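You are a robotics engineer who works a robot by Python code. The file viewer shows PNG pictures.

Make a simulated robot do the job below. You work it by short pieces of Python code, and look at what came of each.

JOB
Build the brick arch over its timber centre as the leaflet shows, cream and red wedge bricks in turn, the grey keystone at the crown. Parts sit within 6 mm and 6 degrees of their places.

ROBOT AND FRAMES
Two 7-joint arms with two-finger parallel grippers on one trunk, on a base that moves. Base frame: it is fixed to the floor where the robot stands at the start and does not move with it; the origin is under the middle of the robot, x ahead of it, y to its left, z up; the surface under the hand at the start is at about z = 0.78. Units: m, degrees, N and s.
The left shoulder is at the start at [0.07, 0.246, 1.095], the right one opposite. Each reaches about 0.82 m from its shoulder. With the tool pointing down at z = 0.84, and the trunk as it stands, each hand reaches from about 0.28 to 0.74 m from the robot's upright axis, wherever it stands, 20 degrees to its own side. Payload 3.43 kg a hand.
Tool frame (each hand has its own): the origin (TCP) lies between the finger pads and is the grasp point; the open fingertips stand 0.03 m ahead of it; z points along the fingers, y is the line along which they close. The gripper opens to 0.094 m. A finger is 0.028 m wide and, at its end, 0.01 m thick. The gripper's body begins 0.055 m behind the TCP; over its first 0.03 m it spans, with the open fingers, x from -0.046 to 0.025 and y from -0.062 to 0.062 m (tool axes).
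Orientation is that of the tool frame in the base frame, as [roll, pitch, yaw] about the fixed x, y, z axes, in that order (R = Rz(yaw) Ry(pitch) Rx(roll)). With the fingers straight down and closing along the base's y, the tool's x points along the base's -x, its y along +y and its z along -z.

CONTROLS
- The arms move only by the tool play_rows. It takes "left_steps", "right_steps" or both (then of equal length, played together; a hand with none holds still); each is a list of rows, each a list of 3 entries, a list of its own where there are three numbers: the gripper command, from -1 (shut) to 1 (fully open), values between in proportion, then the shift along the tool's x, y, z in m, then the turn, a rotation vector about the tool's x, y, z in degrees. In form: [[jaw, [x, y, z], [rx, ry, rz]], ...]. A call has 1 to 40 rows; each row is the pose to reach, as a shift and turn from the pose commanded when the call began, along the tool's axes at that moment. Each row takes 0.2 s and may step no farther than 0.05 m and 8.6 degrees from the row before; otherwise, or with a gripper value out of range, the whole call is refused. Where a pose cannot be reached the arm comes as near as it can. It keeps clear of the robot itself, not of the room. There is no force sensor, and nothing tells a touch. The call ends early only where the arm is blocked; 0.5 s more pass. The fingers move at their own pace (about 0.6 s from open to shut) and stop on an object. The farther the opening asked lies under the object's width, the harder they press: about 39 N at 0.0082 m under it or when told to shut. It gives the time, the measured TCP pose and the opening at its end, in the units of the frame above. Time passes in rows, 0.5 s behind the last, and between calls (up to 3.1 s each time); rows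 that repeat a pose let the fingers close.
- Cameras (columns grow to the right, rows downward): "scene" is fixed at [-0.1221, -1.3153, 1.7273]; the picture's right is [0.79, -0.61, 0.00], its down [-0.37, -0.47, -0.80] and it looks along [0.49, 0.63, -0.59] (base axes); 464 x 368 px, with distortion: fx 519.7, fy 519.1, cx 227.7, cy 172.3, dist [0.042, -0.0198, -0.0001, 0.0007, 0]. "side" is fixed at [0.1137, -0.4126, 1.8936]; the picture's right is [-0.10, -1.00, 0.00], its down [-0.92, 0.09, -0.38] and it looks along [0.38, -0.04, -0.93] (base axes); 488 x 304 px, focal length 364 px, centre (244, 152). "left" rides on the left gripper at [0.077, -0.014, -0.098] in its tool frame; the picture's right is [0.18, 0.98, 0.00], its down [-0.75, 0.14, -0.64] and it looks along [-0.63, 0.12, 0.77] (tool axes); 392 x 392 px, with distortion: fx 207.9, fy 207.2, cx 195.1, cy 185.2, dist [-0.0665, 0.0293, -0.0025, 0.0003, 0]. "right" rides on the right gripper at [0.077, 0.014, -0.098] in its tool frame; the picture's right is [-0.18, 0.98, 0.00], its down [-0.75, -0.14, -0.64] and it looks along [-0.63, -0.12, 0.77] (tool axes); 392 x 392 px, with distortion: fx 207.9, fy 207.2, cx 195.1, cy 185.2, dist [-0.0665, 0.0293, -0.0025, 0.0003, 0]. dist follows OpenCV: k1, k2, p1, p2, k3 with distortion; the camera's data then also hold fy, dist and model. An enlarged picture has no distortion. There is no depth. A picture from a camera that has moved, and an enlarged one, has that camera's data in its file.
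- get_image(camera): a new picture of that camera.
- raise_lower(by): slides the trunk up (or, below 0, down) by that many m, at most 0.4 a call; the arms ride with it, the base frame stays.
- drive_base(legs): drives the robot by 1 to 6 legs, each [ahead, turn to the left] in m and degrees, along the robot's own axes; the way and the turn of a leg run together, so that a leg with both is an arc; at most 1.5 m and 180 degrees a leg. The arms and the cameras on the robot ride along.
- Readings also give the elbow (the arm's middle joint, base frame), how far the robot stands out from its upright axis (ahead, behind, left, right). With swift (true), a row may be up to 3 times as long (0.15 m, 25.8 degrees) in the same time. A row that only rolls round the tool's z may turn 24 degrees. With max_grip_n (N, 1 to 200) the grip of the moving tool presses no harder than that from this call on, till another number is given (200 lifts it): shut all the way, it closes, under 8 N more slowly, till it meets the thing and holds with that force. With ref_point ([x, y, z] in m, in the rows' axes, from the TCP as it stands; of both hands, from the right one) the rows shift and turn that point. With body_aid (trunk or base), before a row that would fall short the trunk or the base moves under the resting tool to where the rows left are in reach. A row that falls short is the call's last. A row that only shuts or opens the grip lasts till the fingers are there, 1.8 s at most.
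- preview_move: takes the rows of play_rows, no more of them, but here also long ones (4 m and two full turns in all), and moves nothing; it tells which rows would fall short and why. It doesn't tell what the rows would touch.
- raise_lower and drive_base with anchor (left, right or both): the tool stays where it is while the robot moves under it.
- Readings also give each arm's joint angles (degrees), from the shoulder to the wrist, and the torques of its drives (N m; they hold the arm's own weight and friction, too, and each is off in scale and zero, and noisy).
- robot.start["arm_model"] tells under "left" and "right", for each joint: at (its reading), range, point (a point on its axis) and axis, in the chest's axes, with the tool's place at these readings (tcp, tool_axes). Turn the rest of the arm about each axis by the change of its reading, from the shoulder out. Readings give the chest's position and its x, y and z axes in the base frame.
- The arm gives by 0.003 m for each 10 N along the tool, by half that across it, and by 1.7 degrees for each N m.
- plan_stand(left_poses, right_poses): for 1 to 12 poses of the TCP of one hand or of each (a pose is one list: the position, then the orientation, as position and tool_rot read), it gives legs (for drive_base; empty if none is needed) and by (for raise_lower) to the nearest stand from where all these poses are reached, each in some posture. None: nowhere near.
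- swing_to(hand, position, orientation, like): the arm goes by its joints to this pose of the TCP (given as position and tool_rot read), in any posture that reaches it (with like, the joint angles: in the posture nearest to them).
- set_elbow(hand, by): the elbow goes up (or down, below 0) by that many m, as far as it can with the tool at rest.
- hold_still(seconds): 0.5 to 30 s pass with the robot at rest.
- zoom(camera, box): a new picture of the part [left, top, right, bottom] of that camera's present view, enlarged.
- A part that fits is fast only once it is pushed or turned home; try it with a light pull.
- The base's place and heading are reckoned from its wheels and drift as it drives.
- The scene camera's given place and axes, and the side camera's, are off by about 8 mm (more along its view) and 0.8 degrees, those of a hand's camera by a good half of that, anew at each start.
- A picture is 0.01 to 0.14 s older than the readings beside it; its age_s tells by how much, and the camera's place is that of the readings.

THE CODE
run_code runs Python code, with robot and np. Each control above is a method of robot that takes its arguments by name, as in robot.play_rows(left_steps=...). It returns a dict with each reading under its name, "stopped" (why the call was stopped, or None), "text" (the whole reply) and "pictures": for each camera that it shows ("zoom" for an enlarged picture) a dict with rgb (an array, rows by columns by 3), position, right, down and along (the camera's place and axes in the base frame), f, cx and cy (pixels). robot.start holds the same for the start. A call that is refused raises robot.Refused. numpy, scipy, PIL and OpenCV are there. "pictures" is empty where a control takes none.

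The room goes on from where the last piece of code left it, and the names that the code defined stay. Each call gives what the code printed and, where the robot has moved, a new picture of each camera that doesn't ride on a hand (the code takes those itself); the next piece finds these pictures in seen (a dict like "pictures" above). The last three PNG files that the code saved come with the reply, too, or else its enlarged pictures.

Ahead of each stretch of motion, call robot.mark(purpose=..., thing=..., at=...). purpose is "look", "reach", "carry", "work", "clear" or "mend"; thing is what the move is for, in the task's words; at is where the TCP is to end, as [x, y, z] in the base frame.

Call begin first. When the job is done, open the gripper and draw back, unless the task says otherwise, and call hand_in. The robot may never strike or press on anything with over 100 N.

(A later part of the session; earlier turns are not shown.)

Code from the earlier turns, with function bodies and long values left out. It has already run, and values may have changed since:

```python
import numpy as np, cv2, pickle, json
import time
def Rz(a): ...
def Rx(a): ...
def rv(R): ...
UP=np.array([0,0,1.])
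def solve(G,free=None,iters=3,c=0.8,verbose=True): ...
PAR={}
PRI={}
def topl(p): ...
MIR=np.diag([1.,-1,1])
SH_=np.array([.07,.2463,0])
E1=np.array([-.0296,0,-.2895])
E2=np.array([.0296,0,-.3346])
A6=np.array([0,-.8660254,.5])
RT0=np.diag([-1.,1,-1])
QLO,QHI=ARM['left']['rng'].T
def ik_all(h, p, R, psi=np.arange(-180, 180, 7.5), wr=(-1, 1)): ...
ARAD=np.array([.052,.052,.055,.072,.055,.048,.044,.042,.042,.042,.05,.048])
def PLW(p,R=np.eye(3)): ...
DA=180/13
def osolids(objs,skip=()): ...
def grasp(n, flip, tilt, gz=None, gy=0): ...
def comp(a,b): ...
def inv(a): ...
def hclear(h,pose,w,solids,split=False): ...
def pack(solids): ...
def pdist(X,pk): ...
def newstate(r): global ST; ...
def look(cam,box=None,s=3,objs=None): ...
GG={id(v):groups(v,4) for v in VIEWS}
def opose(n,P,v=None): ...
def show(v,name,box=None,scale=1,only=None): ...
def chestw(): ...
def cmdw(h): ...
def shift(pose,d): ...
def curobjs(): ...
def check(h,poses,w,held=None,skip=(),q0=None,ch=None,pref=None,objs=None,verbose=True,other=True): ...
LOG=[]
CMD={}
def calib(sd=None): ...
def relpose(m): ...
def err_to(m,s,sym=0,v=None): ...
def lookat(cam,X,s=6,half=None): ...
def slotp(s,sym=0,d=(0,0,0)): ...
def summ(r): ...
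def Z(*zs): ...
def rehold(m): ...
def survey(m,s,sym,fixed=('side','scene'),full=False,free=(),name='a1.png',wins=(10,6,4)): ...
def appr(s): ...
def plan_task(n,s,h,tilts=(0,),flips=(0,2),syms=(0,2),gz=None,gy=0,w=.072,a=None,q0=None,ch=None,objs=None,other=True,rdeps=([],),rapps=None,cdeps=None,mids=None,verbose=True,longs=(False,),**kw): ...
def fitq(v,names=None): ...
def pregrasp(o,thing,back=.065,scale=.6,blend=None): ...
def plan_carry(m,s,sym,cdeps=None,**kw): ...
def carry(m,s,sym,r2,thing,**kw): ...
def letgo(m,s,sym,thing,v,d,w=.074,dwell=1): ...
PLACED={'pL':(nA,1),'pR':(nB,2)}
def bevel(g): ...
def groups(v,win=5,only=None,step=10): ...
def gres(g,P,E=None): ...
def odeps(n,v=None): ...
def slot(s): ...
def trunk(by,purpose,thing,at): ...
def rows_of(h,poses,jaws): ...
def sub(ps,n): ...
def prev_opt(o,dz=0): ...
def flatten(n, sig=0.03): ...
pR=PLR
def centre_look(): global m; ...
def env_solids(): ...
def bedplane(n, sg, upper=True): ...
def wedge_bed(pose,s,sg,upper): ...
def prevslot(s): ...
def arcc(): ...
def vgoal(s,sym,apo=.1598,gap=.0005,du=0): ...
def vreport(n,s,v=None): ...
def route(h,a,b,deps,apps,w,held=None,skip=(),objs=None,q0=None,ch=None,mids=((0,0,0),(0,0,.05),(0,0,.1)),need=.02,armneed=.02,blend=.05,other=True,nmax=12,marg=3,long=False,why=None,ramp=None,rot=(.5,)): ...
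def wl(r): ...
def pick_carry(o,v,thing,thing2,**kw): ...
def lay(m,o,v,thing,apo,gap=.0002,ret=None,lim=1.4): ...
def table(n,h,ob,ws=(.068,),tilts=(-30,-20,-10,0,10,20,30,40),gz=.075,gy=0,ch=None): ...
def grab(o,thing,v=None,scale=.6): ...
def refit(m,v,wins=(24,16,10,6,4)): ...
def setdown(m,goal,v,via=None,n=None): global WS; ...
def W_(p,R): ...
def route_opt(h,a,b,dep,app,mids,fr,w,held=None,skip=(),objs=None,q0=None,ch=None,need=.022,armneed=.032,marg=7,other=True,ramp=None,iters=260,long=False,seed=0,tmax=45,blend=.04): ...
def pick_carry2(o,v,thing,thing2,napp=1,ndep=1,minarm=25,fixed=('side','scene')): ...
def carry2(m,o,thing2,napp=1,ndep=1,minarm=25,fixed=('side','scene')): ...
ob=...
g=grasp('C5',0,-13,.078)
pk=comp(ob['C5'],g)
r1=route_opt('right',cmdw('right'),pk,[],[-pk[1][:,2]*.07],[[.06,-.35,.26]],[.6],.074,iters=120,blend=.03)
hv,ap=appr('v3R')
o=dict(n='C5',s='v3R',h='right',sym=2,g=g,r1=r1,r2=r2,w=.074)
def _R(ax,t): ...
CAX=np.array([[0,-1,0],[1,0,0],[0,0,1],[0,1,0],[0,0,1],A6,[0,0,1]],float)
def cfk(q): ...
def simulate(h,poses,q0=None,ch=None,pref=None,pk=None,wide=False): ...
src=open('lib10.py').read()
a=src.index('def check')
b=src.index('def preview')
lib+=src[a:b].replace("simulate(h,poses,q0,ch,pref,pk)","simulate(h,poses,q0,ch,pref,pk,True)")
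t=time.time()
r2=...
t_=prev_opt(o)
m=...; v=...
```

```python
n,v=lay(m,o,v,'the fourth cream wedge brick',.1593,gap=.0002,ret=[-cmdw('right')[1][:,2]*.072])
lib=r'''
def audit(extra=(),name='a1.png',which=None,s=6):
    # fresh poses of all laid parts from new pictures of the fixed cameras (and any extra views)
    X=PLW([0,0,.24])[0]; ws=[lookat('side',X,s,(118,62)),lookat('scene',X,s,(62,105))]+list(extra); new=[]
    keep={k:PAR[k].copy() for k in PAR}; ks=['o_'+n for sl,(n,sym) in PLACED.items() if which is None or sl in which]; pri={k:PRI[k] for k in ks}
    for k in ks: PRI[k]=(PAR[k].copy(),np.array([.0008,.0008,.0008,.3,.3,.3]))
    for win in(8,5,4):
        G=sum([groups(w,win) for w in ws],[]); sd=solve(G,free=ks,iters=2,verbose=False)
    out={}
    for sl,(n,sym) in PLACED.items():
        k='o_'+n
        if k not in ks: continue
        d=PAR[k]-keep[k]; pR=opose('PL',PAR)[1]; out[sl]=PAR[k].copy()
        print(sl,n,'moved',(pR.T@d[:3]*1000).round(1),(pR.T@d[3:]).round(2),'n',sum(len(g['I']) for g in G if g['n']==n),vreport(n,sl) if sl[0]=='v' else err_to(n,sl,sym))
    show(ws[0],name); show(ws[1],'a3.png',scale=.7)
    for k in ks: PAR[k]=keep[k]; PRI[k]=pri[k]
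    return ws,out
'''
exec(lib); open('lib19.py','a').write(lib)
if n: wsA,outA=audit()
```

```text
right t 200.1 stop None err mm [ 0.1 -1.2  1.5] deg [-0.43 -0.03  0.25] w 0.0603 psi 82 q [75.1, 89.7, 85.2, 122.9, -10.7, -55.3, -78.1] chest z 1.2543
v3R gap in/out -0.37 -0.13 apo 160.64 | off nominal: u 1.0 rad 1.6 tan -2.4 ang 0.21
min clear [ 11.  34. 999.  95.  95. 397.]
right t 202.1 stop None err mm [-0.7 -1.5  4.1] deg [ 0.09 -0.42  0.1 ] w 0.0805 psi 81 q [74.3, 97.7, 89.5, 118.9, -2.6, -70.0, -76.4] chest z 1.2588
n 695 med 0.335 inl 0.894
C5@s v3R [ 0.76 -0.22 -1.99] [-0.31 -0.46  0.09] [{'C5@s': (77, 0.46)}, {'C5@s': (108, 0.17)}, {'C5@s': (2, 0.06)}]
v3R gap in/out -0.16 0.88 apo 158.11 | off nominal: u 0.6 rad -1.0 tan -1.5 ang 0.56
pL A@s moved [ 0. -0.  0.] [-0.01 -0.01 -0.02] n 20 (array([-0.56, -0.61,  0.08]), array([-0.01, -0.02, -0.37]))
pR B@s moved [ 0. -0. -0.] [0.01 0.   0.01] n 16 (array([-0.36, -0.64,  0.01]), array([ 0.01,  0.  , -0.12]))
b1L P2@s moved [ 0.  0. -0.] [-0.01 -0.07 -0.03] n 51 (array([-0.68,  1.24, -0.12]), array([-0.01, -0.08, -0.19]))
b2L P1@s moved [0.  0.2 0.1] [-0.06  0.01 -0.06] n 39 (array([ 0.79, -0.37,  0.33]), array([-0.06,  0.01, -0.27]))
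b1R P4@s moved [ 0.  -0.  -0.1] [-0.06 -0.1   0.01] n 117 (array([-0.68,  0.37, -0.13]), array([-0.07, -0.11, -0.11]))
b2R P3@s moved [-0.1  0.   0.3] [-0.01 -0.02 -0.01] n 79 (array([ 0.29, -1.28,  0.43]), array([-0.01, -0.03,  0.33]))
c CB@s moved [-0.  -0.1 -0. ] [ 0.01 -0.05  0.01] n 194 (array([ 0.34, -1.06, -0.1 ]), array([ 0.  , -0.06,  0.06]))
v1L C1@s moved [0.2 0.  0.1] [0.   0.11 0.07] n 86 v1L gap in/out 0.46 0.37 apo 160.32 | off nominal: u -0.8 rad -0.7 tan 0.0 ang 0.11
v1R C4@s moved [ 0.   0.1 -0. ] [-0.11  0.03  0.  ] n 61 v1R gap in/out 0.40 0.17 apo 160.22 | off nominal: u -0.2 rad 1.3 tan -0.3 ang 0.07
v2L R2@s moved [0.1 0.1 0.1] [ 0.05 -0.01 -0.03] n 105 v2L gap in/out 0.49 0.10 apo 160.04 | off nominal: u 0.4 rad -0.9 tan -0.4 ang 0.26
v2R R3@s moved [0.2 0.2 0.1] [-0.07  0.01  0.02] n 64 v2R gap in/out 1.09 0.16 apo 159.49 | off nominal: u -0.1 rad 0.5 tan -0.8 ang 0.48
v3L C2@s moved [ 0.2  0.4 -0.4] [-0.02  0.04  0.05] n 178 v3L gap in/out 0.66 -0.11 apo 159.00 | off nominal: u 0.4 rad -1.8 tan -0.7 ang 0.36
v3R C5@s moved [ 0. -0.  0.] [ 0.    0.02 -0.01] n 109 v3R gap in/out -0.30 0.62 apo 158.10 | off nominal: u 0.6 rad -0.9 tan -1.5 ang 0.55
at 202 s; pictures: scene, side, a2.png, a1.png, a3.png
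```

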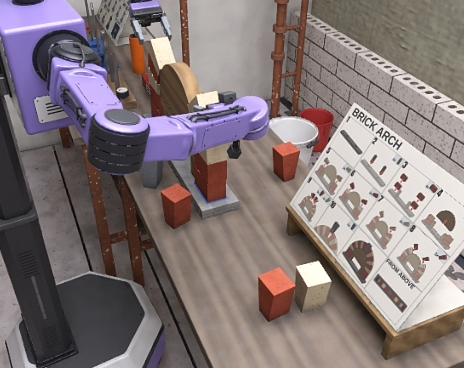

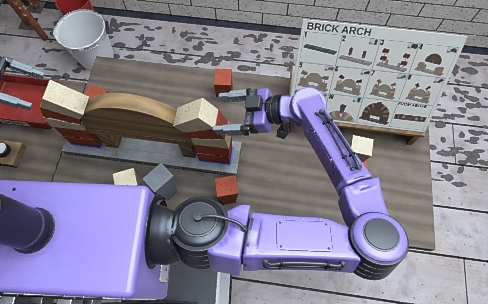

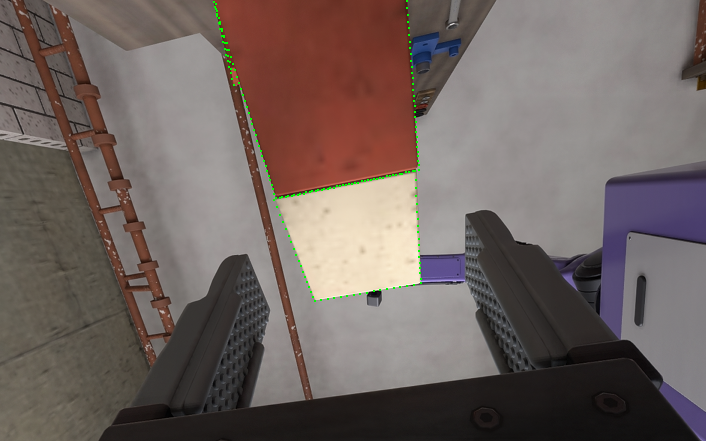

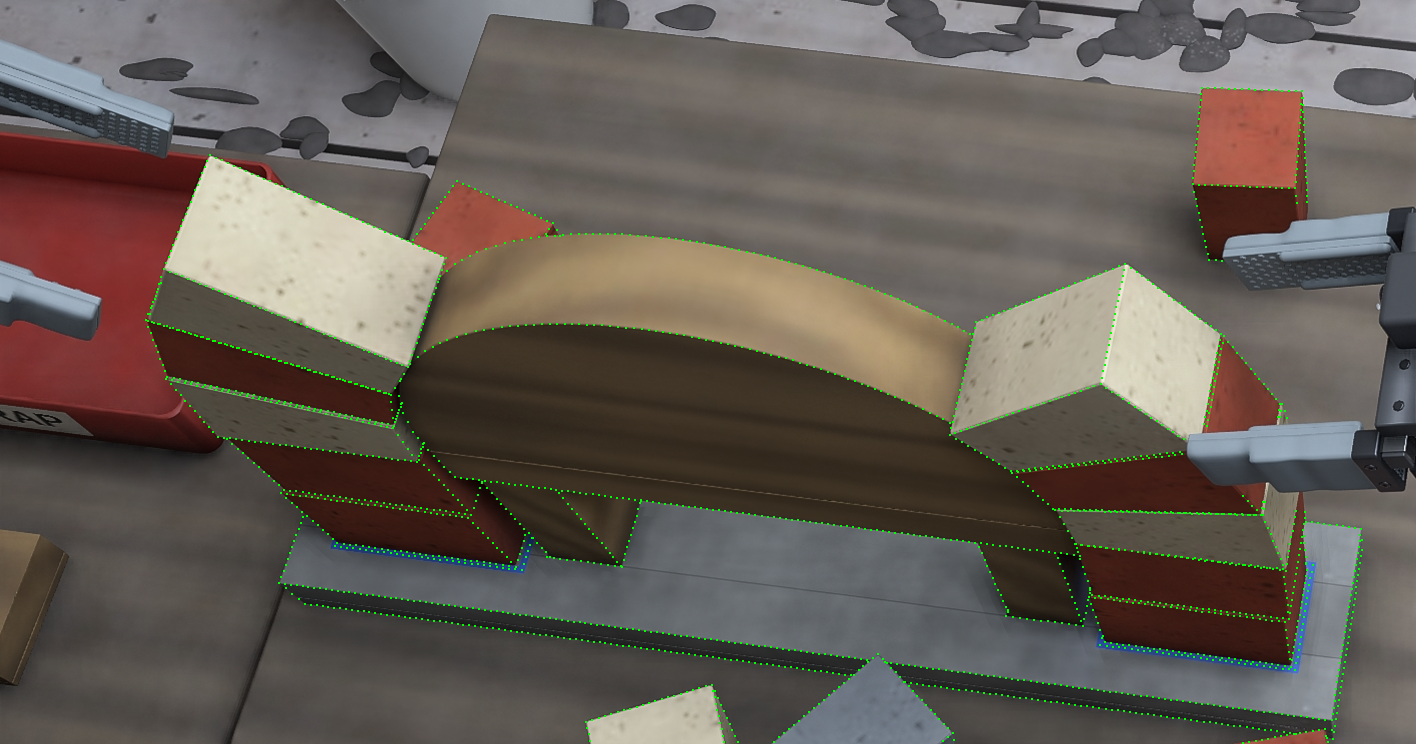

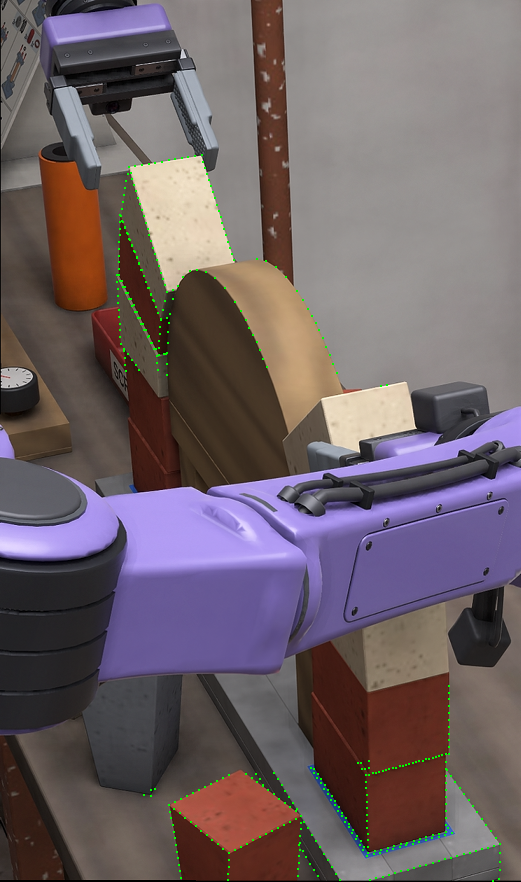

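```python
calib(solve(sum(GG.values(),[]),iters=2))
for s in('v1L','v2L','v3L','v1R','v2R','v3R'):
    sg={'L':1,'R':-1}[s[-1]]; q,nn=bedplane(PLACED[s][0],sg); nl=pR.T@nn; print(s,'upper bed %.2f nominal %.2f'%(np.degrees(np.arctan2(-sg*nl[1],nl[2])),int(s[1])*DA),vreport(PLACED[s][0],s))
lib=r'''
def cmd_err(h,n=6):
    E=[]
    for hh,sid,er,c in LOG:
        k='n%d%s'%(sid,h)
        if hh==h and k in PAR: E.append(er+PAR[k])
    return np.array(E[-n:])
def vgoal(s,sym,apo=.1592,gap=.0004,du=0):
    sg={'L':1,'R':-1}[s[-1]]; q,nn=bedplane(PLACED[prevslot(s)][0],sg); pp,pR=opose('PL',PAR); sh=PAR['s_wedge']
    nl=pR.T@nn; th0=np.degrees(np.arctan2(-sg*nl[1],nl[2])); th0=.4*th0+.6*(int(s[1])-1)*TRUEA; nn=pR@np.array([0,-sg*np.sin(np.radians(th0)),np.cos(np.radians(th0))]); th=th0+TRUEA/2
    R=pR@Rx(-sg*(90-th)); c=arcc(); c=c+pR[:,0]*(du-(c-pp)@pR[:,0]); p=c+R[:,2]*apo; tan=-sg*R[:,1]
    b,nb=wedge_bed((p,R),sh,sg,False); p=p+tan*(gap-(b-q)@nn)/(tan@nn)
    return p,R@Rz(90*sym)
TRUEA=DA
'''
exec(lib); open('lib19.py','a').write(lib)
for h in CMD: print(h,(cmd_err(h)*[1e3,1e3,1e3,1,1,1]).round(1))
ob=curobjs(); table('R1','left',ob,(.074,),tilts=(-45,-40,-35,-30,30,35,40,45),gz=.076)
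```

```text
n 46621 med 0.261 inl 0.907
cam_left [-0.002   0.0004  0.0029  0.0929 -0.0416 -0.0552] [0.0002 0.0002 0.0002 0.017  0.0183 0.0201]
cam_right [-0.0032 -0.0046 -0.0016 -0.4619 -0.2394  0.1205] [0.0002 0.0002 0.0002 0.0172 0.0203 0.0185]
W1 [ 0.0015 -0.0047  0.0001 -0.0119  0.0026 -0.3348] [0.0005 0.0005 0.0004 0.0129 0.0142 0.0416]
zt [0.7806] [0.0004]
o_PL [  0.605   -0.1551 -13.8042] [0.0004 0.0004 0.0431]
v1L upper bed 13.75 nominal 13.85 v1L gap in/out 0.68 0.24 apo 160.10 | off nominal: u -0.9 rad -0.8 tan 0.1 ang 0.25
v2L upper bed 27.76 nominal 27.69 v2L gap in/out 0.09 0.09 apo 159.93 | off nominal: u 0.4 rad -0.9 tan -0.5 ang 0.25
v3L upper bed 41.31 nominal 41.54 v3L gap in/out 1.12 0.30 apo 158.77 | off nominal: u 0.2 rad -1.9 tan -0.4 ang 0.34
v1R upper bed 13.96 nominal 13.85 v1R gap in/out 0.60 0.51 apo 160.45 | off nominal: u -0.2 rad 1.4 tan -0.4 ang 0.05
v2R upper bed 27.47 nominal 27.69 v2R gap in/out 1.07 0.20 apo 159.82 | off nominal: u -0.3 rad 0.7 tan -0.8 ang 0.40
v3R upper bed 41.93 nominal 41.54 v3R gap in/out -0.20 0.58 apo 158.26 | off nominal: u 0.6 rad -1.0 tan -1.5 ang 0.55
left [[ 0.3 -0.6 -0.5  0.1 -0.1  0.1]
 [-0.2 -0.7  0.2 -0.  -0.1  0.1]
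 [-0.7 -0.7 -1.4 -0.2 -0.1  0.1]
 [ 0.4 -0.7 -1.   0.1 -0.1 -0.2]
 [ 0.6 -0.1  0.4 -0.3 -0.2  0.1]
 [ 0.3 -0.8 -1.1 -0.   0.2  0.2]]
right [[-0.7 -0.7  1.4 -0.1 -0.  -0. ]
 [-0.4 -0.6  2.8  0.1 -0.  -0.1]
 [-0.9 -1.1  1.9  0.1  0.1 -0.1]
 [-0.5  1.4  1.2 -0.2  0.   0.1]
 [ 0.2 -0.3  1.4 -0.4 -0.1  0.2]
 [-1.4  0.   3.2  0.  -0.4  0.1]]
R1 0 -45 wrist [0.09 0.07 0.21] fing [27] body 13 arm 15:-30
R1 0 -40 wrist [0.09 0.09 0.22] fing [27] body 15 arm 15:-21 30:-24 105:-50
R1 0 -35 wrist [0.09 0.1  0.23] fing [26] body 17 arm 15:-17 30:-23 45:-28 60:-42 75:-54 90:-62 105:-51
R1 0 -30 wrist [0.1  0.11 0.24] fing [26] body 19 arm 0:-14 15:-16 30:-20 45:-28 60:-43 75:-44 90:-51 105:-48
R1 0 30 wrist [0.15 0.29 0.24] fing [22] body 44 arm 0:26 15:27 30:35 45:36 60:28 75:27 90:22 105:18
R1 0 35 wrist [0.16 0.31 0.23] fing [22] body 45 arm 0:30 15:35 30:32 45:31 60:36 75:32 90:27 105:23
R1 0 40 wrist [0.16 0.32 0.22] fing [22] body 42 arm 0:32 15:29 30:32 45:39 60:42 75:37 90:32 105:28
R1 0 45 wrist [0.17 0.33 0.21] fing [22] body 38 arm 0:33 15:32 30:39 45:45 60:45 75:41 90:36 105:33
R1 2 -45 wrist [0.17 0.33 0.21] fing [22] body -4 arm 0:33 15:32 30:39 45:45 60:45 75:41 90:36 105:33
R1 2 -40 wrist [0.16 0.32 0.22] fing [22] body 7 arm 0:32 15:29 30:32 45:39 60:42 75:37 90:32 105:28
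R1 2 -35 wrist [0.16 0.31 0.23] fing [22] body 19 arm 0:30 15:35 30:32 45:31 60:36 75:32 90:27 105:23
R1 2 -30 wrist [0.15 0.29 0.24] fing [22] body 31 arm 0:26 15:27 30:35 45:36 60:28 75:27 90:22 105:18
R1 2 30 wrist [0.1  0.11 0.24] fing [26] body 14 arm 0:-14 15:-16 30:-20 45:-28 60:-43 75:-44 90:-51 105:-48
R1 2 35 wrist [0.09 0.1  0.23] fing [26] body 12 arm 15:-17 30:-23 45:-28 60:-42 75:-54 90:-62 105:-51
R1 2 40 wrist [0.09 0.09 0.22] fing [27] body 10 arm 15:-21 30:-24 45:-28 60:-41 75:-55 90:-60 105:-50
R1 2 45 wrist [0.09 0.07 0.21] fing [27] body 9 arm 15:-30 30:-24 45:-28 60:-42 75:-57 90:-58 105:-48
at 202 s; pictures: none, as the robot has not moved
```

```python
CMD['right']=shift(CMD['right'],[-.0006,-.0002,.002]); CMD['left']=shift(CMD['left'],[0,-.0006,-.0006])
t=time.time(); g=grasp('R1',0,38,.074); pk=comp(ob['R1'],g); sol=osolids(ob,['R1'])+env_solids(); print(hclear('left',pk,.074,sol,1),hclear('left',pk,.074,osolids({'R1':ob['R1']}),1))
for sym in(0,2): pl=comp(vgoal('v4L',sym),g); print(sym,topl(pl[0]-pl[1][:,2]*.19),hclear('left',pl,.0604,sol,1),hclear('left',pl,.08,sol,1))
r1=route_opt('left',cmdw('left'),pk,[],[-pk[1][:,2]*.085],[[.09,.29,.3]],[.5],.074,iters=150,blend=.03,ramp=(.03,.09,.3)); print(time.time()-t,summ(r1),r1['pen'],wl(r1))
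sym=min((0,2),key=lambda s:np.linalg.norm(rv(comp(vgoal('v4L',s),g)[1]@pk[1].T))); hv,ap=appr('v4L')
r2=route_opt('left',pk,comp(shift(vgoal('v4L',sym),hv),g),[UP*.04],ap[0],[[.13,.22,.24],[.09,.18,.38]],[.2,.7],.06,held=('R1',inv(g)),skip=['R1'],q0=r1['q'],ramp=(.04,.012,.35),iters=400,blend=.03)
print(time.time()-t,sym,summ(r2),r2['pen'],wl(r2))
o=dict(n='R1',s='v4L',h='left',sym=sym,g=g,r1=r1,r2=r2,w=.074); t_=prev_opt(o); print(t_)
check('left',r1['poses'],.074,verbose=2); check('left',r2['poses'],.06,held=('R1',inv(g)),skip=['R1'],q0=r1['q'],verbose=2);
```

```text
(np.float64(0.0211992954415746), np.float64(0.04434723098906198)) (np.float64(0.00896766097518656), np.float64(0.009437176123553978))
0 [-0.0001  0.1665  0.5235] (np.float64(0.001972612168913295), np.float64(0.05337286647178073)) (np.float64(0.011750058822187031), np.float64(0.05337286647178073))
2 [-0.0001  0.3414  0.3681] (np.float64(0.00178521953917757), np.float64(0.002764670395062882)) (np.float64(0.011556627393134152), np.float64(0.002764670395062882))
5.911579370498657 n15 len0.34 arm40/35 oth424 marg38 jump9 psi58 q[79, 28, 57, 49, -6, -77, 85] (0, 0.0) [[-0.001, 0.253, 0.329], [0.092, 0.306, 0.285], [0.142, 0.252, 0.141], [0.126, 0.203, 0.074]]
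35.437885761260986 2 n17 len0.41 arm40/35 oth351 marg30 jump9 psi79 q[97, 73, 65, 112, 12, -64, 93] (0, 0.0) [[0.126, 0.203, 0.074], [0.126, 0.203, 0.114], [0.119, 0.186, 0.216], [0.107, 0.159, 0.374], [-0.0, 0.14, 0.378], [-0.0, 0.153, 0.34]]
every row is in reach
left   i fing body held  arm armW othr  psi marg jump   q
        0   13   79  999  141  141  460   81   38    2  111   80   58  106   -6  -79  113
        2   20   84  999  155  155  460   77   48    6  108   73   58   96   -2  -82  109
        4   23   82  999  136  136  454   70   65    9  101   61   58   79    2  -86  102
        6   38   59  999   93   93  444   64   63    7   94   47   58   65    1  -87   95
        8   21   56  999   89   86  433   60   51    6   87   35   57   53   -3  -87   90
        9    8   58  999   72   68  429   59   48    3   84   32   57   50   -4  -85   89
       10    9   46  999   58   54  428   59   48    3   83   31   57   50   -5  -82   87
       12    9   21  999   43   40  425   58   48    2   80   29   57   50   -6  -79   86
       14    9    9  999   40   35  424   58   47    1   79   28   57   49   -6  -77   85
left   i fing body held  arm armW othr  psi marg jump   q
        0   28   46    8   40   35  425   59   49    2   80   29   56   51   -7  -77   86
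        2   52   46   38   40   40  424   60   55    4   85   32   56   58   -6  -77   90
        4   48   42   58   74   68  424   64   61    4   90   38   59   66   -1  -81   95
        6   44   35   54   71   71  392   68   67    4   95   44   62   74    5  -82   99
        8   35   30   48   96   96  373   73   63    4  100   50   65   81   10  -81  102
       10   25   31   22  101  101  359   78   47    9  102   60   67   97   12  -73  102
       12   25   20   27   93   93  351   80   33    6  102   70   66  111   11  -65   99
       13   18   14   19   89   89  352   81   30    3  100   73   66  114   11  -63   97
       14   10    9   12   88   88  354   80   31    2   99   74   65  113   11  -63   95
       16    2    5    6   79   79  358   79   32    1   97   73   65  112   12  -64   93
at 202 s; pictures: scene, side
```

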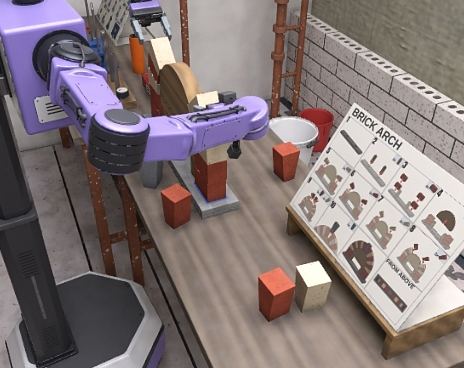

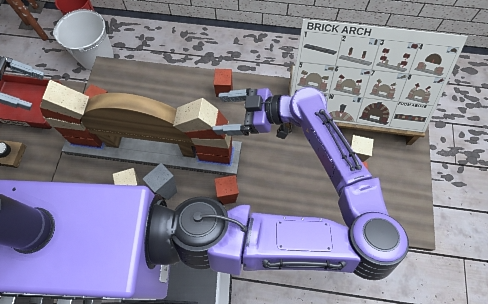

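```python
import ast
SRC={}
for i in range(1,20):
    t=open(f'lib{i}.py').read()
    try: tr=ast.parse(t)
    except Exception as e: print(i,e); continue
    for nd in tr.body:
        if isinstance(nd,ast.FunctionDef): SRC[nd.name]=(i,ast.get_source_segment(t,nd))
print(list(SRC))
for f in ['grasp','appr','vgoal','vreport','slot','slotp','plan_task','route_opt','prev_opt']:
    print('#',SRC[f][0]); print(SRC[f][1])
```

```text
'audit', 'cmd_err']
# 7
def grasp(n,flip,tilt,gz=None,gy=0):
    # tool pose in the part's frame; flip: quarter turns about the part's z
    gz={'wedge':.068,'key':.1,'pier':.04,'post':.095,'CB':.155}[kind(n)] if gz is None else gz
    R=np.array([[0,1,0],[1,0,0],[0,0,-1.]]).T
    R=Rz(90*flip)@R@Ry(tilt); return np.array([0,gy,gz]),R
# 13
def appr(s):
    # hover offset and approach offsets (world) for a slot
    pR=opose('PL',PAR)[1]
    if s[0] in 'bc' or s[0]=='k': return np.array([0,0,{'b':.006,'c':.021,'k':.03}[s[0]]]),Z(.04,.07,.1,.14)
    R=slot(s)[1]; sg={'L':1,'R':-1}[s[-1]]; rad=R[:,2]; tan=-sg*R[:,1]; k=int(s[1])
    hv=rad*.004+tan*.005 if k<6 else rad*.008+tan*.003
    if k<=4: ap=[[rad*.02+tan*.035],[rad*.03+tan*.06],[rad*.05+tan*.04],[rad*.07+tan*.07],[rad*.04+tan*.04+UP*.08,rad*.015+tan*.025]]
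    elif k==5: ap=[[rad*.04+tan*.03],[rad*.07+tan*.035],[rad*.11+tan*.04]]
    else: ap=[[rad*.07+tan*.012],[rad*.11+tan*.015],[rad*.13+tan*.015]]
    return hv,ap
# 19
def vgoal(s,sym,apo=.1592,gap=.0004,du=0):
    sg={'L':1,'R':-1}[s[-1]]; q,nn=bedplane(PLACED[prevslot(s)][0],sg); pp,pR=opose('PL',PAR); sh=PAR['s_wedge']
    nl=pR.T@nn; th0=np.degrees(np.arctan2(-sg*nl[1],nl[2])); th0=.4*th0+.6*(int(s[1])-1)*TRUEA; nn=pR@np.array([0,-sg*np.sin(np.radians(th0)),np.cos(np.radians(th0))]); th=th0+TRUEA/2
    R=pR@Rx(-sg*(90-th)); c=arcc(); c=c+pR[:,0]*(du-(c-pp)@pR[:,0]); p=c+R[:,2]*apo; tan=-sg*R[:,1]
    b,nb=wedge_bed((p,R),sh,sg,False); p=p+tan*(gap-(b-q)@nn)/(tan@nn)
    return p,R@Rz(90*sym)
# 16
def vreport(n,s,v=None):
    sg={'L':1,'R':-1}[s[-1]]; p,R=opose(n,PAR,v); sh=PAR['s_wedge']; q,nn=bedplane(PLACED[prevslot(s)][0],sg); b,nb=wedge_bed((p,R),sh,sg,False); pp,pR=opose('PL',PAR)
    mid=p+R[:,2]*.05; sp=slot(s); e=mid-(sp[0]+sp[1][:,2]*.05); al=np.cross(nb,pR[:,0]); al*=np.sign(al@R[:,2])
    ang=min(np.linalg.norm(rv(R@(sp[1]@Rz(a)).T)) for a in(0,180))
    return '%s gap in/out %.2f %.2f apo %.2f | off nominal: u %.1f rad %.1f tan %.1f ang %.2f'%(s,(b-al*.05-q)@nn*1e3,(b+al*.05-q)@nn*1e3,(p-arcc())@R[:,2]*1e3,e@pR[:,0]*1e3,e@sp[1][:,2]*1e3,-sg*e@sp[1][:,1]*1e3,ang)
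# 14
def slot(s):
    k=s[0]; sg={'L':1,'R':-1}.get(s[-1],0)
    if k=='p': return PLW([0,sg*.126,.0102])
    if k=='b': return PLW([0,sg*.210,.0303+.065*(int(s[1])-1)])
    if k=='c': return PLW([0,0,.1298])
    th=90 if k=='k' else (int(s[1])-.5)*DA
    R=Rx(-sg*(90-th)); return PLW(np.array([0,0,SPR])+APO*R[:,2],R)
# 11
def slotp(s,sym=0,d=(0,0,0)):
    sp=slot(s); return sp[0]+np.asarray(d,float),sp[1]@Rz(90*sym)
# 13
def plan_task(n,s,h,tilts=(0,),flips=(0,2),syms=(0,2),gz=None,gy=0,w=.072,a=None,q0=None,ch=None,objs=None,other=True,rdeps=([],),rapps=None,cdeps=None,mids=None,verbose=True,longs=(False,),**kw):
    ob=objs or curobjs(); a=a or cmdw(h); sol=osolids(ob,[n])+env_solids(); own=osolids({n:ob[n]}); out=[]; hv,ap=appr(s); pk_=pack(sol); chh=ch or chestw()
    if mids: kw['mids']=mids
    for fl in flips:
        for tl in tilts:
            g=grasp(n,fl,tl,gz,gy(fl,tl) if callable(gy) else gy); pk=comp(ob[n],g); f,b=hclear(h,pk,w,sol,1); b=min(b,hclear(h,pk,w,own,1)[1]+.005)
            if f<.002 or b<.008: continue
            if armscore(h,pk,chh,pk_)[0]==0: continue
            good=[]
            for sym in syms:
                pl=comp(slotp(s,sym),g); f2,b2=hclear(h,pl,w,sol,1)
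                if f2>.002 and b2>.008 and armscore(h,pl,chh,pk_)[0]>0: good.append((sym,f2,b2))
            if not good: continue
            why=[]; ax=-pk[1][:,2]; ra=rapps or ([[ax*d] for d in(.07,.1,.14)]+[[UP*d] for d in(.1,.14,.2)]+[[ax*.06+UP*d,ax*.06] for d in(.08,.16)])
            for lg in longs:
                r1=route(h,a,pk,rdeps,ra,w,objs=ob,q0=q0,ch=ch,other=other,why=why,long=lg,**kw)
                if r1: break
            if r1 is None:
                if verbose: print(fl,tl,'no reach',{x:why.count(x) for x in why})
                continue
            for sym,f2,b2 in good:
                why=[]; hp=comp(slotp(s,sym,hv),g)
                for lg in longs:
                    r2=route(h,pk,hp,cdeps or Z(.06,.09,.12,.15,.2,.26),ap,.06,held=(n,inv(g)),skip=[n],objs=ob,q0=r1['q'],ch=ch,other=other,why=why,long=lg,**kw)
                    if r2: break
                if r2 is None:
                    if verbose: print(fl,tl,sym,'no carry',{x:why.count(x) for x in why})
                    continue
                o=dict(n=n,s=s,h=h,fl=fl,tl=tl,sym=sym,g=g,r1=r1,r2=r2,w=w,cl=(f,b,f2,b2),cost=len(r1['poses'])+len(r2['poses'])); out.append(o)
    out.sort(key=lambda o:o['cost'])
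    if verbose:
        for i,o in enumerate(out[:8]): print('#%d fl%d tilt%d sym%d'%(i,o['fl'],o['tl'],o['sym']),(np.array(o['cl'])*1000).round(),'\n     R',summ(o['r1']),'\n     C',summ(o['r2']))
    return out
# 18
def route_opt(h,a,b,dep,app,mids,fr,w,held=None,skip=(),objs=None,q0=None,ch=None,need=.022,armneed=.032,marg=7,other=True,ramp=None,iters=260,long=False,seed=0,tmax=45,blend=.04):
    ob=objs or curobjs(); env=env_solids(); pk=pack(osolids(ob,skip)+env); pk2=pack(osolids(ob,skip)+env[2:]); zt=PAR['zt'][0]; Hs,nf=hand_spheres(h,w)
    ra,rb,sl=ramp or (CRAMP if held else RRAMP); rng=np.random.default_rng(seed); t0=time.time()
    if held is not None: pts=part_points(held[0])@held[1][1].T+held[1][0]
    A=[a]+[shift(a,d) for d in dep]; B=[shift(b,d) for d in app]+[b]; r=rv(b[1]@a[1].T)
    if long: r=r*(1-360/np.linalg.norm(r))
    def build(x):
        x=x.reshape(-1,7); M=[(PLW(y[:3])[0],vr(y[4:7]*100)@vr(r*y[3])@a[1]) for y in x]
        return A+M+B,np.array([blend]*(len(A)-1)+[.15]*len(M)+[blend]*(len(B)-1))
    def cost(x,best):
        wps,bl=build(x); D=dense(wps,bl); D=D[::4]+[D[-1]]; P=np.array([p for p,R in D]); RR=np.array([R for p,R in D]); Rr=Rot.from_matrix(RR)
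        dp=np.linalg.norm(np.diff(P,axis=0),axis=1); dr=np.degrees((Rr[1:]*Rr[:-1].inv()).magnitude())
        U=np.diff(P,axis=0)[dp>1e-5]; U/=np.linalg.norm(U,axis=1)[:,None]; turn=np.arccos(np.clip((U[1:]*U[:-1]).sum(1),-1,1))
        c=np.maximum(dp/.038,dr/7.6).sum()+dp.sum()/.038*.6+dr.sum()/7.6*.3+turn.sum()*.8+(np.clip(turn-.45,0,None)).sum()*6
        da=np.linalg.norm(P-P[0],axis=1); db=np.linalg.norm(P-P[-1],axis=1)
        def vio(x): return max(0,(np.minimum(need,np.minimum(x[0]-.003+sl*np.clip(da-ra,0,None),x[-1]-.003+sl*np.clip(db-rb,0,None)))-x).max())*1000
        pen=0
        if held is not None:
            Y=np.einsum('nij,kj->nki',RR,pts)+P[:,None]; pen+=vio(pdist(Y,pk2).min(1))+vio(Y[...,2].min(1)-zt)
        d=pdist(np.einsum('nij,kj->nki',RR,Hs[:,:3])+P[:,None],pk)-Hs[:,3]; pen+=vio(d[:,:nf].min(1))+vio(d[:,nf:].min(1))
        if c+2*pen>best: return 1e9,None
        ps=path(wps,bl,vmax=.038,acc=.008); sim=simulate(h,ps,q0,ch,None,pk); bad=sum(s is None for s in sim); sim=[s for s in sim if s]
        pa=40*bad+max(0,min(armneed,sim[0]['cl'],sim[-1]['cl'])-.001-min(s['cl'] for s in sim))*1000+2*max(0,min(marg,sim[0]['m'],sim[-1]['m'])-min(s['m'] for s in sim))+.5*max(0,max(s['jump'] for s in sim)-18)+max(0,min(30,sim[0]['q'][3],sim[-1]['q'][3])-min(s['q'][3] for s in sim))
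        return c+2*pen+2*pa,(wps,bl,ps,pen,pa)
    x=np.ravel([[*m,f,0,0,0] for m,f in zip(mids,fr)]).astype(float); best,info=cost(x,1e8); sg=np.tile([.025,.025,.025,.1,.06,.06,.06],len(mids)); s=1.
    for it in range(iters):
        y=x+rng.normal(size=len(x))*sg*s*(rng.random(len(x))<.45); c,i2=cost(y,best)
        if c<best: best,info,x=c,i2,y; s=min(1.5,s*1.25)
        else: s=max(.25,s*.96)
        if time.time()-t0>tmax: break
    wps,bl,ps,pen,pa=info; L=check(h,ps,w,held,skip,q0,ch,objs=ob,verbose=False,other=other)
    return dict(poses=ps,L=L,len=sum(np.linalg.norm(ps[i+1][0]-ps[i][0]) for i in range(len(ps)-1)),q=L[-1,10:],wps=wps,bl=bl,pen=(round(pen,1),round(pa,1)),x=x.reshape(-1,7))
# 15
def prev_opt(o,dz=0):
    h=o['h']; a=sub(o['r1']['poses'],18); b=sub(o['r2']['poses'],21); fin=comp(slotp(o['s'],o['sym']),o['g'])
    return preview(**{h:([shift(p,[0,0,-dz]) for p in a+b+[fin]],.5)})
at 202 s; pictures: none, as the robot has not moved
```

```python
ob=curobjs(); n='R1'; s='v4L'; h='left'
print(PAR['s_wedge'])
sol=osolids(ob,[n])+env_solids(); own=osolids({n:ob[n]}); pkk=pack(sol); ch=chestw()
for fl in (0,2):
  for tl in (-40,-30,-20,20,25,30,35):
    for gz in (.076,.085):
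        g=grasp(n,fl,tl,gz,0); pk=comp(ob[n],g); f,b=hclear(h,pk,.074,sol,1); bo=hclear(h,pk,.074,own,1)[1]
        p_,R_=comp(inv(ch),pk); r=ik_all(h,p_,R_,np.arange(0,106,15.),(-1,))
        a=-1 if r is None or not (r[3]>4).any() else ((pdist(r[2]@ch[1].T+ch[0],pkk)-ARAD).min(1)[r[3]>4]).max()*1000
        if a<15: continue
        out=''
        for sym in (0,2):
            pl=comp(vgoal(s,sym),g); f2,b2=hclear(h,pl,.06,sol,1); f3,b3=hclear(h,pl,.08,sol,1)
            p_,R_=comp(inv(ch),pl); r=ik_all(h,p_,R_,np.arange(0,106,15.),(-1,))
            a2=-1 if r is None or not (r[3]>4).any() else ((pdist(r[2]@ch[1].T+ch[0],pkk)-ARAD).min(1)[r[3]>4]).max()*1000
            out+=' | sym%d f %.0f/%.0f b %.0f arm %.0f'%(sym,f2*1e3,f3*1e3,b2*1e3,a2)
        print(fl,tl,gz,'pick f %.0f b %.0f own %.0f arm %.0f'%(f*1e3,b*1e3,bo*1e3,a),out)
v=look('side'); show(v,'a1.png',scale=1.6)
```

```text
[0.0378 0.0623 0.0555 0.0994]
0 20 0.076 pick f 21 b 40 own 15 arm 26  | sym0 f 4/12 b 34 arm 80 | sym2 f 6/12 b 21 arm 90
0 20 0.085 pick f 26 b 40 own 24 arm 27  | sym0 f 5/12 b 36 arm 88 | sym2 f 7/12 b 30 arm 98
0 25 0.076 pick f 22 b 42 own 16 arm 33  | sym0 f 2/12 b 40 arm 81 | sym2 f 3/12 b 17 arm 91
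0 25 0.085 pick f 25 b 42 own 19 arm 33  | sym0 f 3/12 b 41 arm 82 | sym2 f 4/12 b 26 arm 99
0 30 0.076 pick f 22 b 44 own 18 arm 36  | sym0 f 2/12 b 45 arm 95 | sym2 f 2/12 b 13 arm 91
0 30 0.085 pick f 24 b 44 own 19 arm 40  | sym0 f 2/12 b 47 arm 96 | sym2 f 3/12 b 21 arm 99
0 35 0.076 pick f 22 b 45 own 14 arm 37  | sym0 f 2/12 b 51 arm 108 | sym2 f 2/12 b 8 arm 84
0 35 0.085 pick f 24 b 45 own 23 arm 41  | sym0 f 2/12 b 52 arm 109 | sym2 f 2/12 b 16 arm 89
2 -40 0.076 pick f 22 b 7 own 10 arm 42  | sym0 f 2/12 b 41 arm 120 | sym2 f 2/12 b 12 arm 67
2 -40 0.085 pick f 25 b 16 own 16 arm 42  | sym0 f 2/12 b 42 arm 121 | sym2 f 2/12 b 18 arm 72
2 -30 0.076 pick f 22 b 31 own 15 arm 36  | sym0 f 2/12 b 32 arm 95 | sym2 f 2/12 b 18 arm 91
2 -30 0.085 pick f 24 b 38 own 24 arm 40  | sym0 f 2/12 b 40 arm 96 | sym2 f 3/12 b 27 arm 99
2 -20 0.076 pick f 21 b 34 own 22 arm 26  | sym0 f 4/12 b 34 arm 80 | sym2 f 6/12 b 23 arm 90
2 -20 0.085 pick f 26 b 34 own 31 arm 27  | sym0 f 5/12 b 40 arm 88 | sym2 f 7/12 b 32 arm 98
at 202 s; pictures: none, as the robot has not moved
```

```python
hv,ap=appr('v4L'); CAND=[]
for fl,tl,sym in ((0,29,2),(2,-29,2)):
    g=grasp('R1',fl,tl,.082,0); pk=comp(ob['R1'],g)
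    print(fl,tl,'rot from now',np.linalg.norm(rv(pk[1]@cmdw('left')[1].T)).round(),'rot in carry',np.linalg.norm(rv(comp(vgoal('v4L',sym),g)[1]@pk[1].T)).round())
    for gy in(-.004,0,.004):
        g2=grasp('R1',fl,tl,.082,gy); print('  gy',gy,np.round(np.array(hclear('left',comp(vgoal('v4L',sym),g2),.06,sol,1))*1e3,1))
g=grasp('R1',0,29,.082,0); pk=comp(ob['R1'],g)
r1=route_opt('left',cmdw('left'),pk,[],[-pk[1][:,2]*.085],[[.09,.29,.3]],[.5],.074,iters=150,blend=.03,ramp=(.03,.09,.3),tmax=20)
print(summ(r1),r1['pen'],r1['x'].round(3))
_=check('left',r1['poses'],.074,verbose=2)
```

```text
0 29 rot from now 35.0 rot in carry 45.0
  gy -0.004 [ 1.6 20.2]
  gy 0 [ 1.9 19.2]
  gy 0.004 [ 5.8 18.2]
2 -29 rot from now 167.0 rot in carry 45.0
  gy -0.004 [ 1.6 25.6]
  gy 0 [ 1.9 24.6]
  gy 0.004 [ 5.8 23.6]
n14 len0.32 arm32/27 oth407 marg39 jump9 psi60 q[84, 30, 56, 59, -21, -69, 93] (0, 0.0) [[ 0.096  0.295  0.287  0.437  0.013 -0.013 -0.061]]
left   i fing body held  arm armW othr  psi marg jump   q
        0   12   79  999  139  139  459   81   39    2  111   79   59  105   -7  -80  113
        2   21   86  999  142  141  458   76   50    7  109   69   59   94   -5  -86  109
        4   19   73  999  122  122  449   69   67    8  103   55   58   77   -6  -90  103
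        6   43   41  999   78   78  440   64   66    5   97   43   57   69  -13  -83   98
        8   16   53  999   75   67  433   61   58    3   91   35   56   63  -18  -77   96
       10    9   38  999   46   39  416   60   55    2   87   32   56   61  -20  -72   94
       12    9   21  999   32   27  409   60   54    1   84   31   56   60  -21  -69   93
       13    9   19  999   32   27  407   60   53    1   84   30   56   59  -21  -69   93
at 202 s; pictures: none, as the robot has not moved
```

```python
g=grasp('R1',0,29,.082,.003); pk=comp(ob['R1'],g); sym=2
r1=route_opt('left',cmdw('left'),pk,[],[-pk[1][:,2]*.085],[[.096,.295,.287]],[.45],.074,iters=150,blend=.03,ramp=(.03,.09,.3),tmax=20)
print(summ(r1),r1['pen'])
r2=route_opt('left',pk,comp(shift(vgoal('v4L',sym),hv),g),[UP*.04],ap[0],[[.13,.22,.24],[.09,.18,.38]],[.2,.7],.06,held=('R1',inv(g)),skip=['R1'],q0=r1['q'],ramp=(.04,.012,.35),iters=500,blend=.03,tmax=40)
print(summ(r2),r2['pen'],r2['x'].round(3))
_=check('left',r2['poses'],.06,held=('R1',inv(g)),skip=['R1'],q0=r1['q'],verbose=2)
for p in r2['poses'][::2]: print(topl(p[0]).round(3),end=' ')
o=dict(n='R1',s='v4L',h='left',sym=sym,g=g,r1=r1,r2=r2,w=.074)
print(prev_opt(o))
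```

```text
n14 len0.33 arm31/26 oth404 marg38 jump9 psi58 q[84, 30, 54, 60, -19, -68, 92] (0, 0.0)
n17 len0.40 arm31/27 oth350 marg29 jump9 psi80 q[104, 74, 63, 114, 1, -63, 104] (0, 0.0) [[ 0.113  0.171  0.255  0.809  0.08  -0.02  -0.116]
 [ 0.105  0.146  0.372  0.348 -0.126  0.05  -0.007]]
left   i fing body held  arm armW othr  psi marg jump   q
        0   30   42    8   31   27  403   58   53    1   86   30   54   61  -20  -68   93
        2   51   42   37   47   44  399   60   56    2   90   33   54   66  -18  -71   96
        4   45   40   54   70   67  410   65   61    6   93   38   59   70   -7  -79   98
        6   39   35   46   72   71  381   69   66    4   96   43   63   74    2  -84  102
        8   34   30   42   81   81  360   73   63    4  102   47   65   81    4  -84  108
       10   35   36   21   94   94  351   77   47    9  108   58   66   97    3  -74  111
       11   38   33   24   96   96  350   79   39    8  108   64   65  105    2  -69  111
       12   37   32   24   97   97  351   81   32    6  108   70   65  112    1  -65  110
       14   20   25   12   97   97  357   81   29    2  106   74   64  115    1  -62  106
       16   10   21    6   97   97  361   80   30    1  104   74   63  114    1  -63  104
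[0.125 0.2   0.09 ] [0.124 0.198 0.128] [0.119 0.184 0.192] [0.113 0.169 0.262] [0.107 0.154 0.332] [0.065 0.145 0.377] [0.017 0.144 0.383] [-0.     0.152  0.362] [-0.     0.156  0.348] every row is in reach
at 202 s; pictures: scene, side
```

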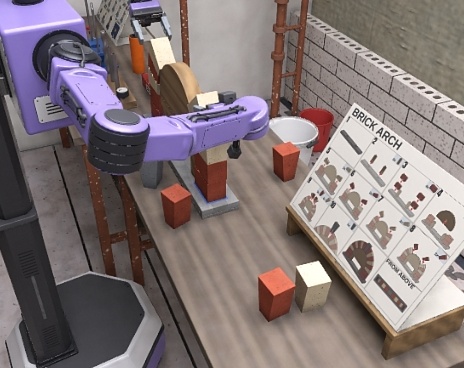

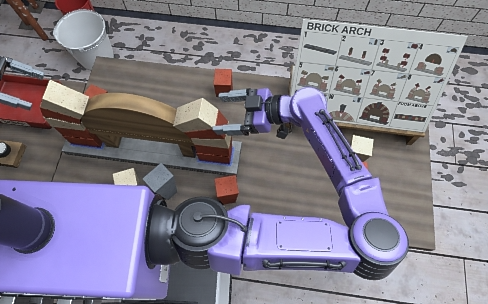

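```python
v=pregrasp(o,'red wedge brick',back=.07)
w1=look('side'); show(w1,'a2.png',scale=1.4)
print(topl(cmdw('left')[0]).round(3))
```

```text
min clear [ 12.  42. 999.  72.  67. 428.] psi 59.0
left t 205.3 stop None err mm [ 1.8  0.5 -2.4] deg [-0.1  -0.15 -0.29] w 0.0742 psi 57 q [93.3, 33.6, 51.1, 63.0, -14.6, -74.8, 93.9] chest z 1.2544
n 372 med 0.549 inl 0.882
{'P1@s': (91, 0.54), 'P2@s': (76, 0.42), 'R1': (93, 0.56), 'A@s': (43, 1.18), 'PL': (61, 0.18), 'CB@s': (10, 0.8)}
[0.135 0.232 0.143]
at 205 s; pictures: scene, side, a1.png, a2.png
```

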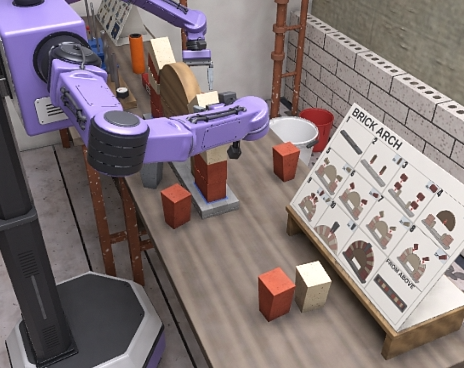

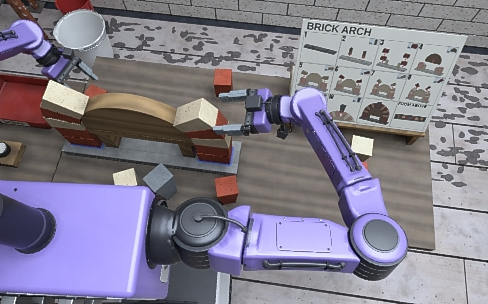

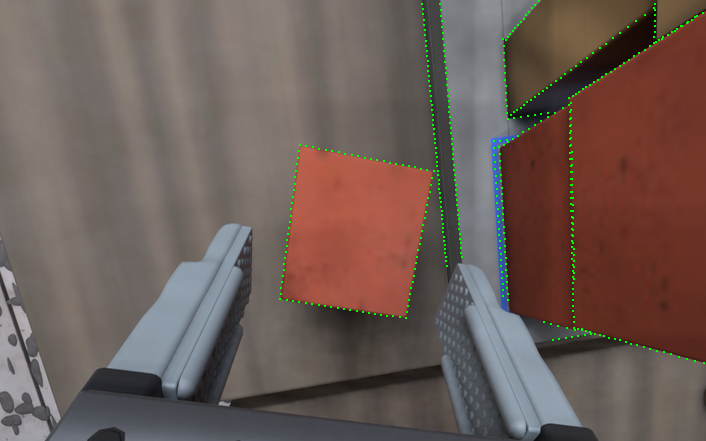

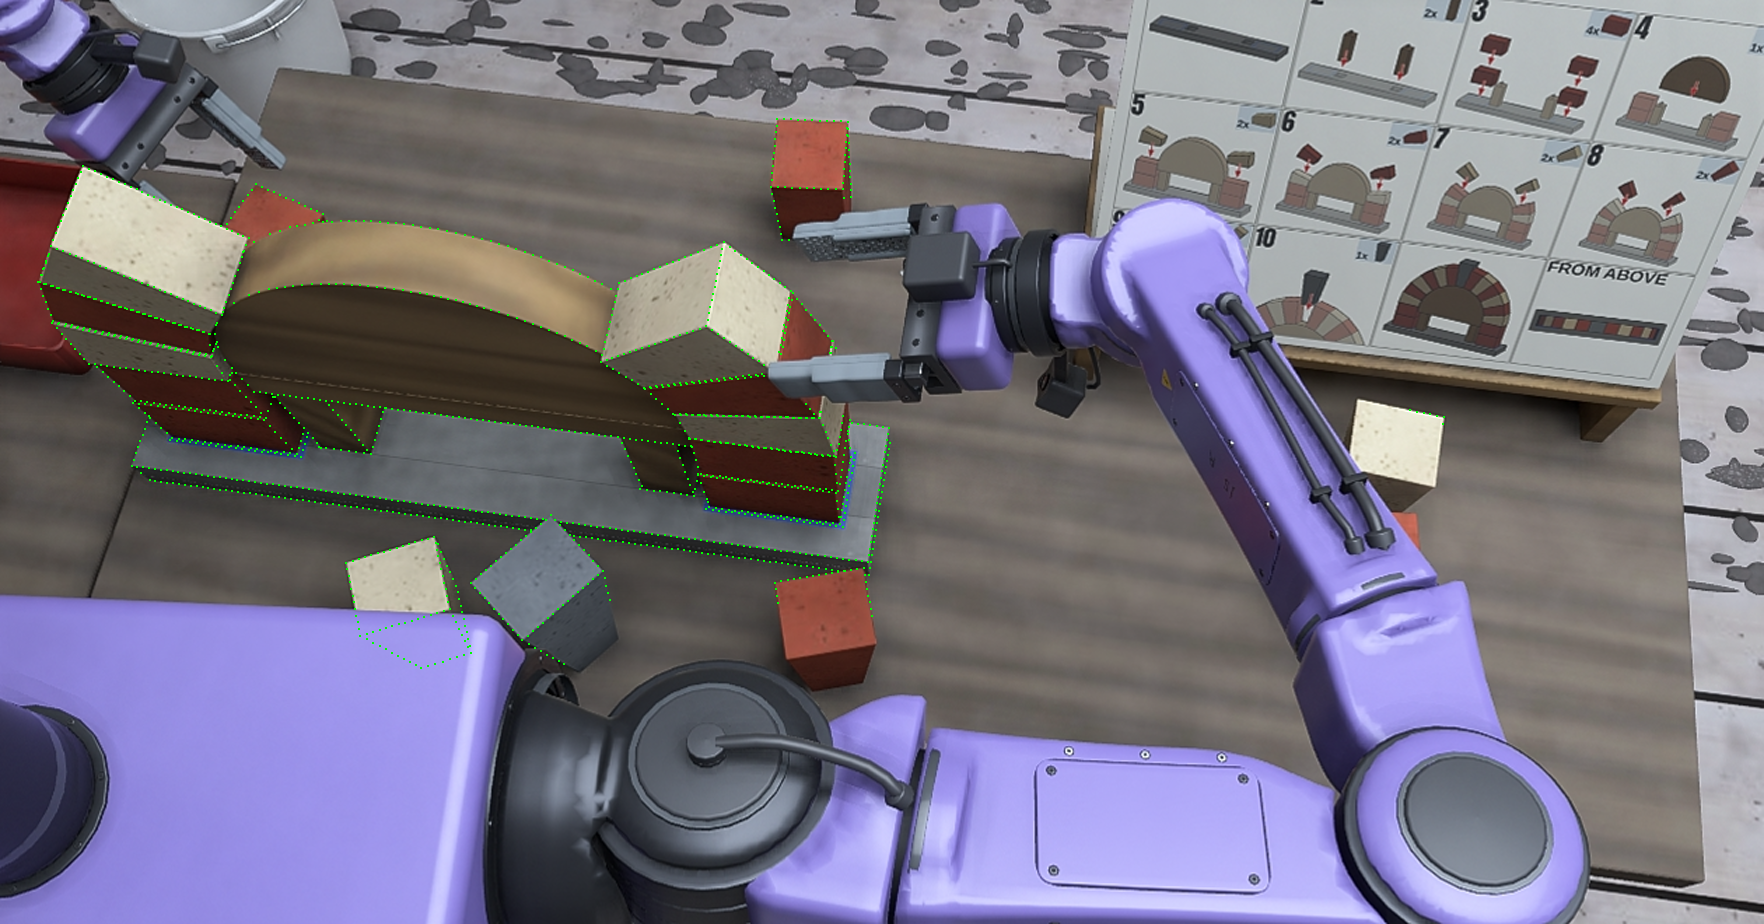

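```python
m,v,ws=pick_carry2(o,v,'red wedge brick','red wedge brick to the fourth course on the left')
```

```text
min clear [  8.  16. 999.  32.  26. 404.]
left t 207.8 stop None err mm [0.2 0.7 1.1] deg [-0.05  0.13 -0.04] w 0.0603 psi 57 q [86.3, 29.5, 52.0, 60.9, -17.5, -67.8, 91.7] chest z 1.2544
n 320 med 0.437 inl 0.844
R1@h in hand [-1.0823  0.0204  1.6861] [ 0.1261 -0.0709 -0.1581] {'P1@s': (45, 0.59), 'P2@s': (94, 0.4), 'R1@h': (87, 0.24), 'A@s': (49, 1.34), 'PL': (46, 0.4)}
carry clear [ 10.  23.   6.  31.  29. 351.] marg 29.0 every row is in reach
left t 211.7 stop None err mm [0.7 0.1 1.5] deg [ 0.13  0.15 -0.15] w 0.0603 psi 79 q [108.7, 73.7, 59.1, 114.5, 2.3, -63.0, 103.8] chest z 1.2554
n 292 med 0.265 inl 0.945
hand only [ 0.66 -2.01  6.87] [ 0.06  0.21 -0.04] | all [ 0.8  -1.89  6.91] [-0.01  0.11 -0.02] | in hand [-0.0434 -0.0001  0.072   0.2152 -0.0647 -0.1253]
v4L gap in/out 7.34 7.58 apo 164.48 | off nominal: u 0.9 rad 3.9 tan 6.0 ang 0.12 [{'R1@hx': (87, 0.34)}, {'R1@hx': (106, 0.4)}, {'R1@hx': (74, 0.29)}]
at 212 s; pictures: scene, side, a2.png, a1.png, a3.png
```

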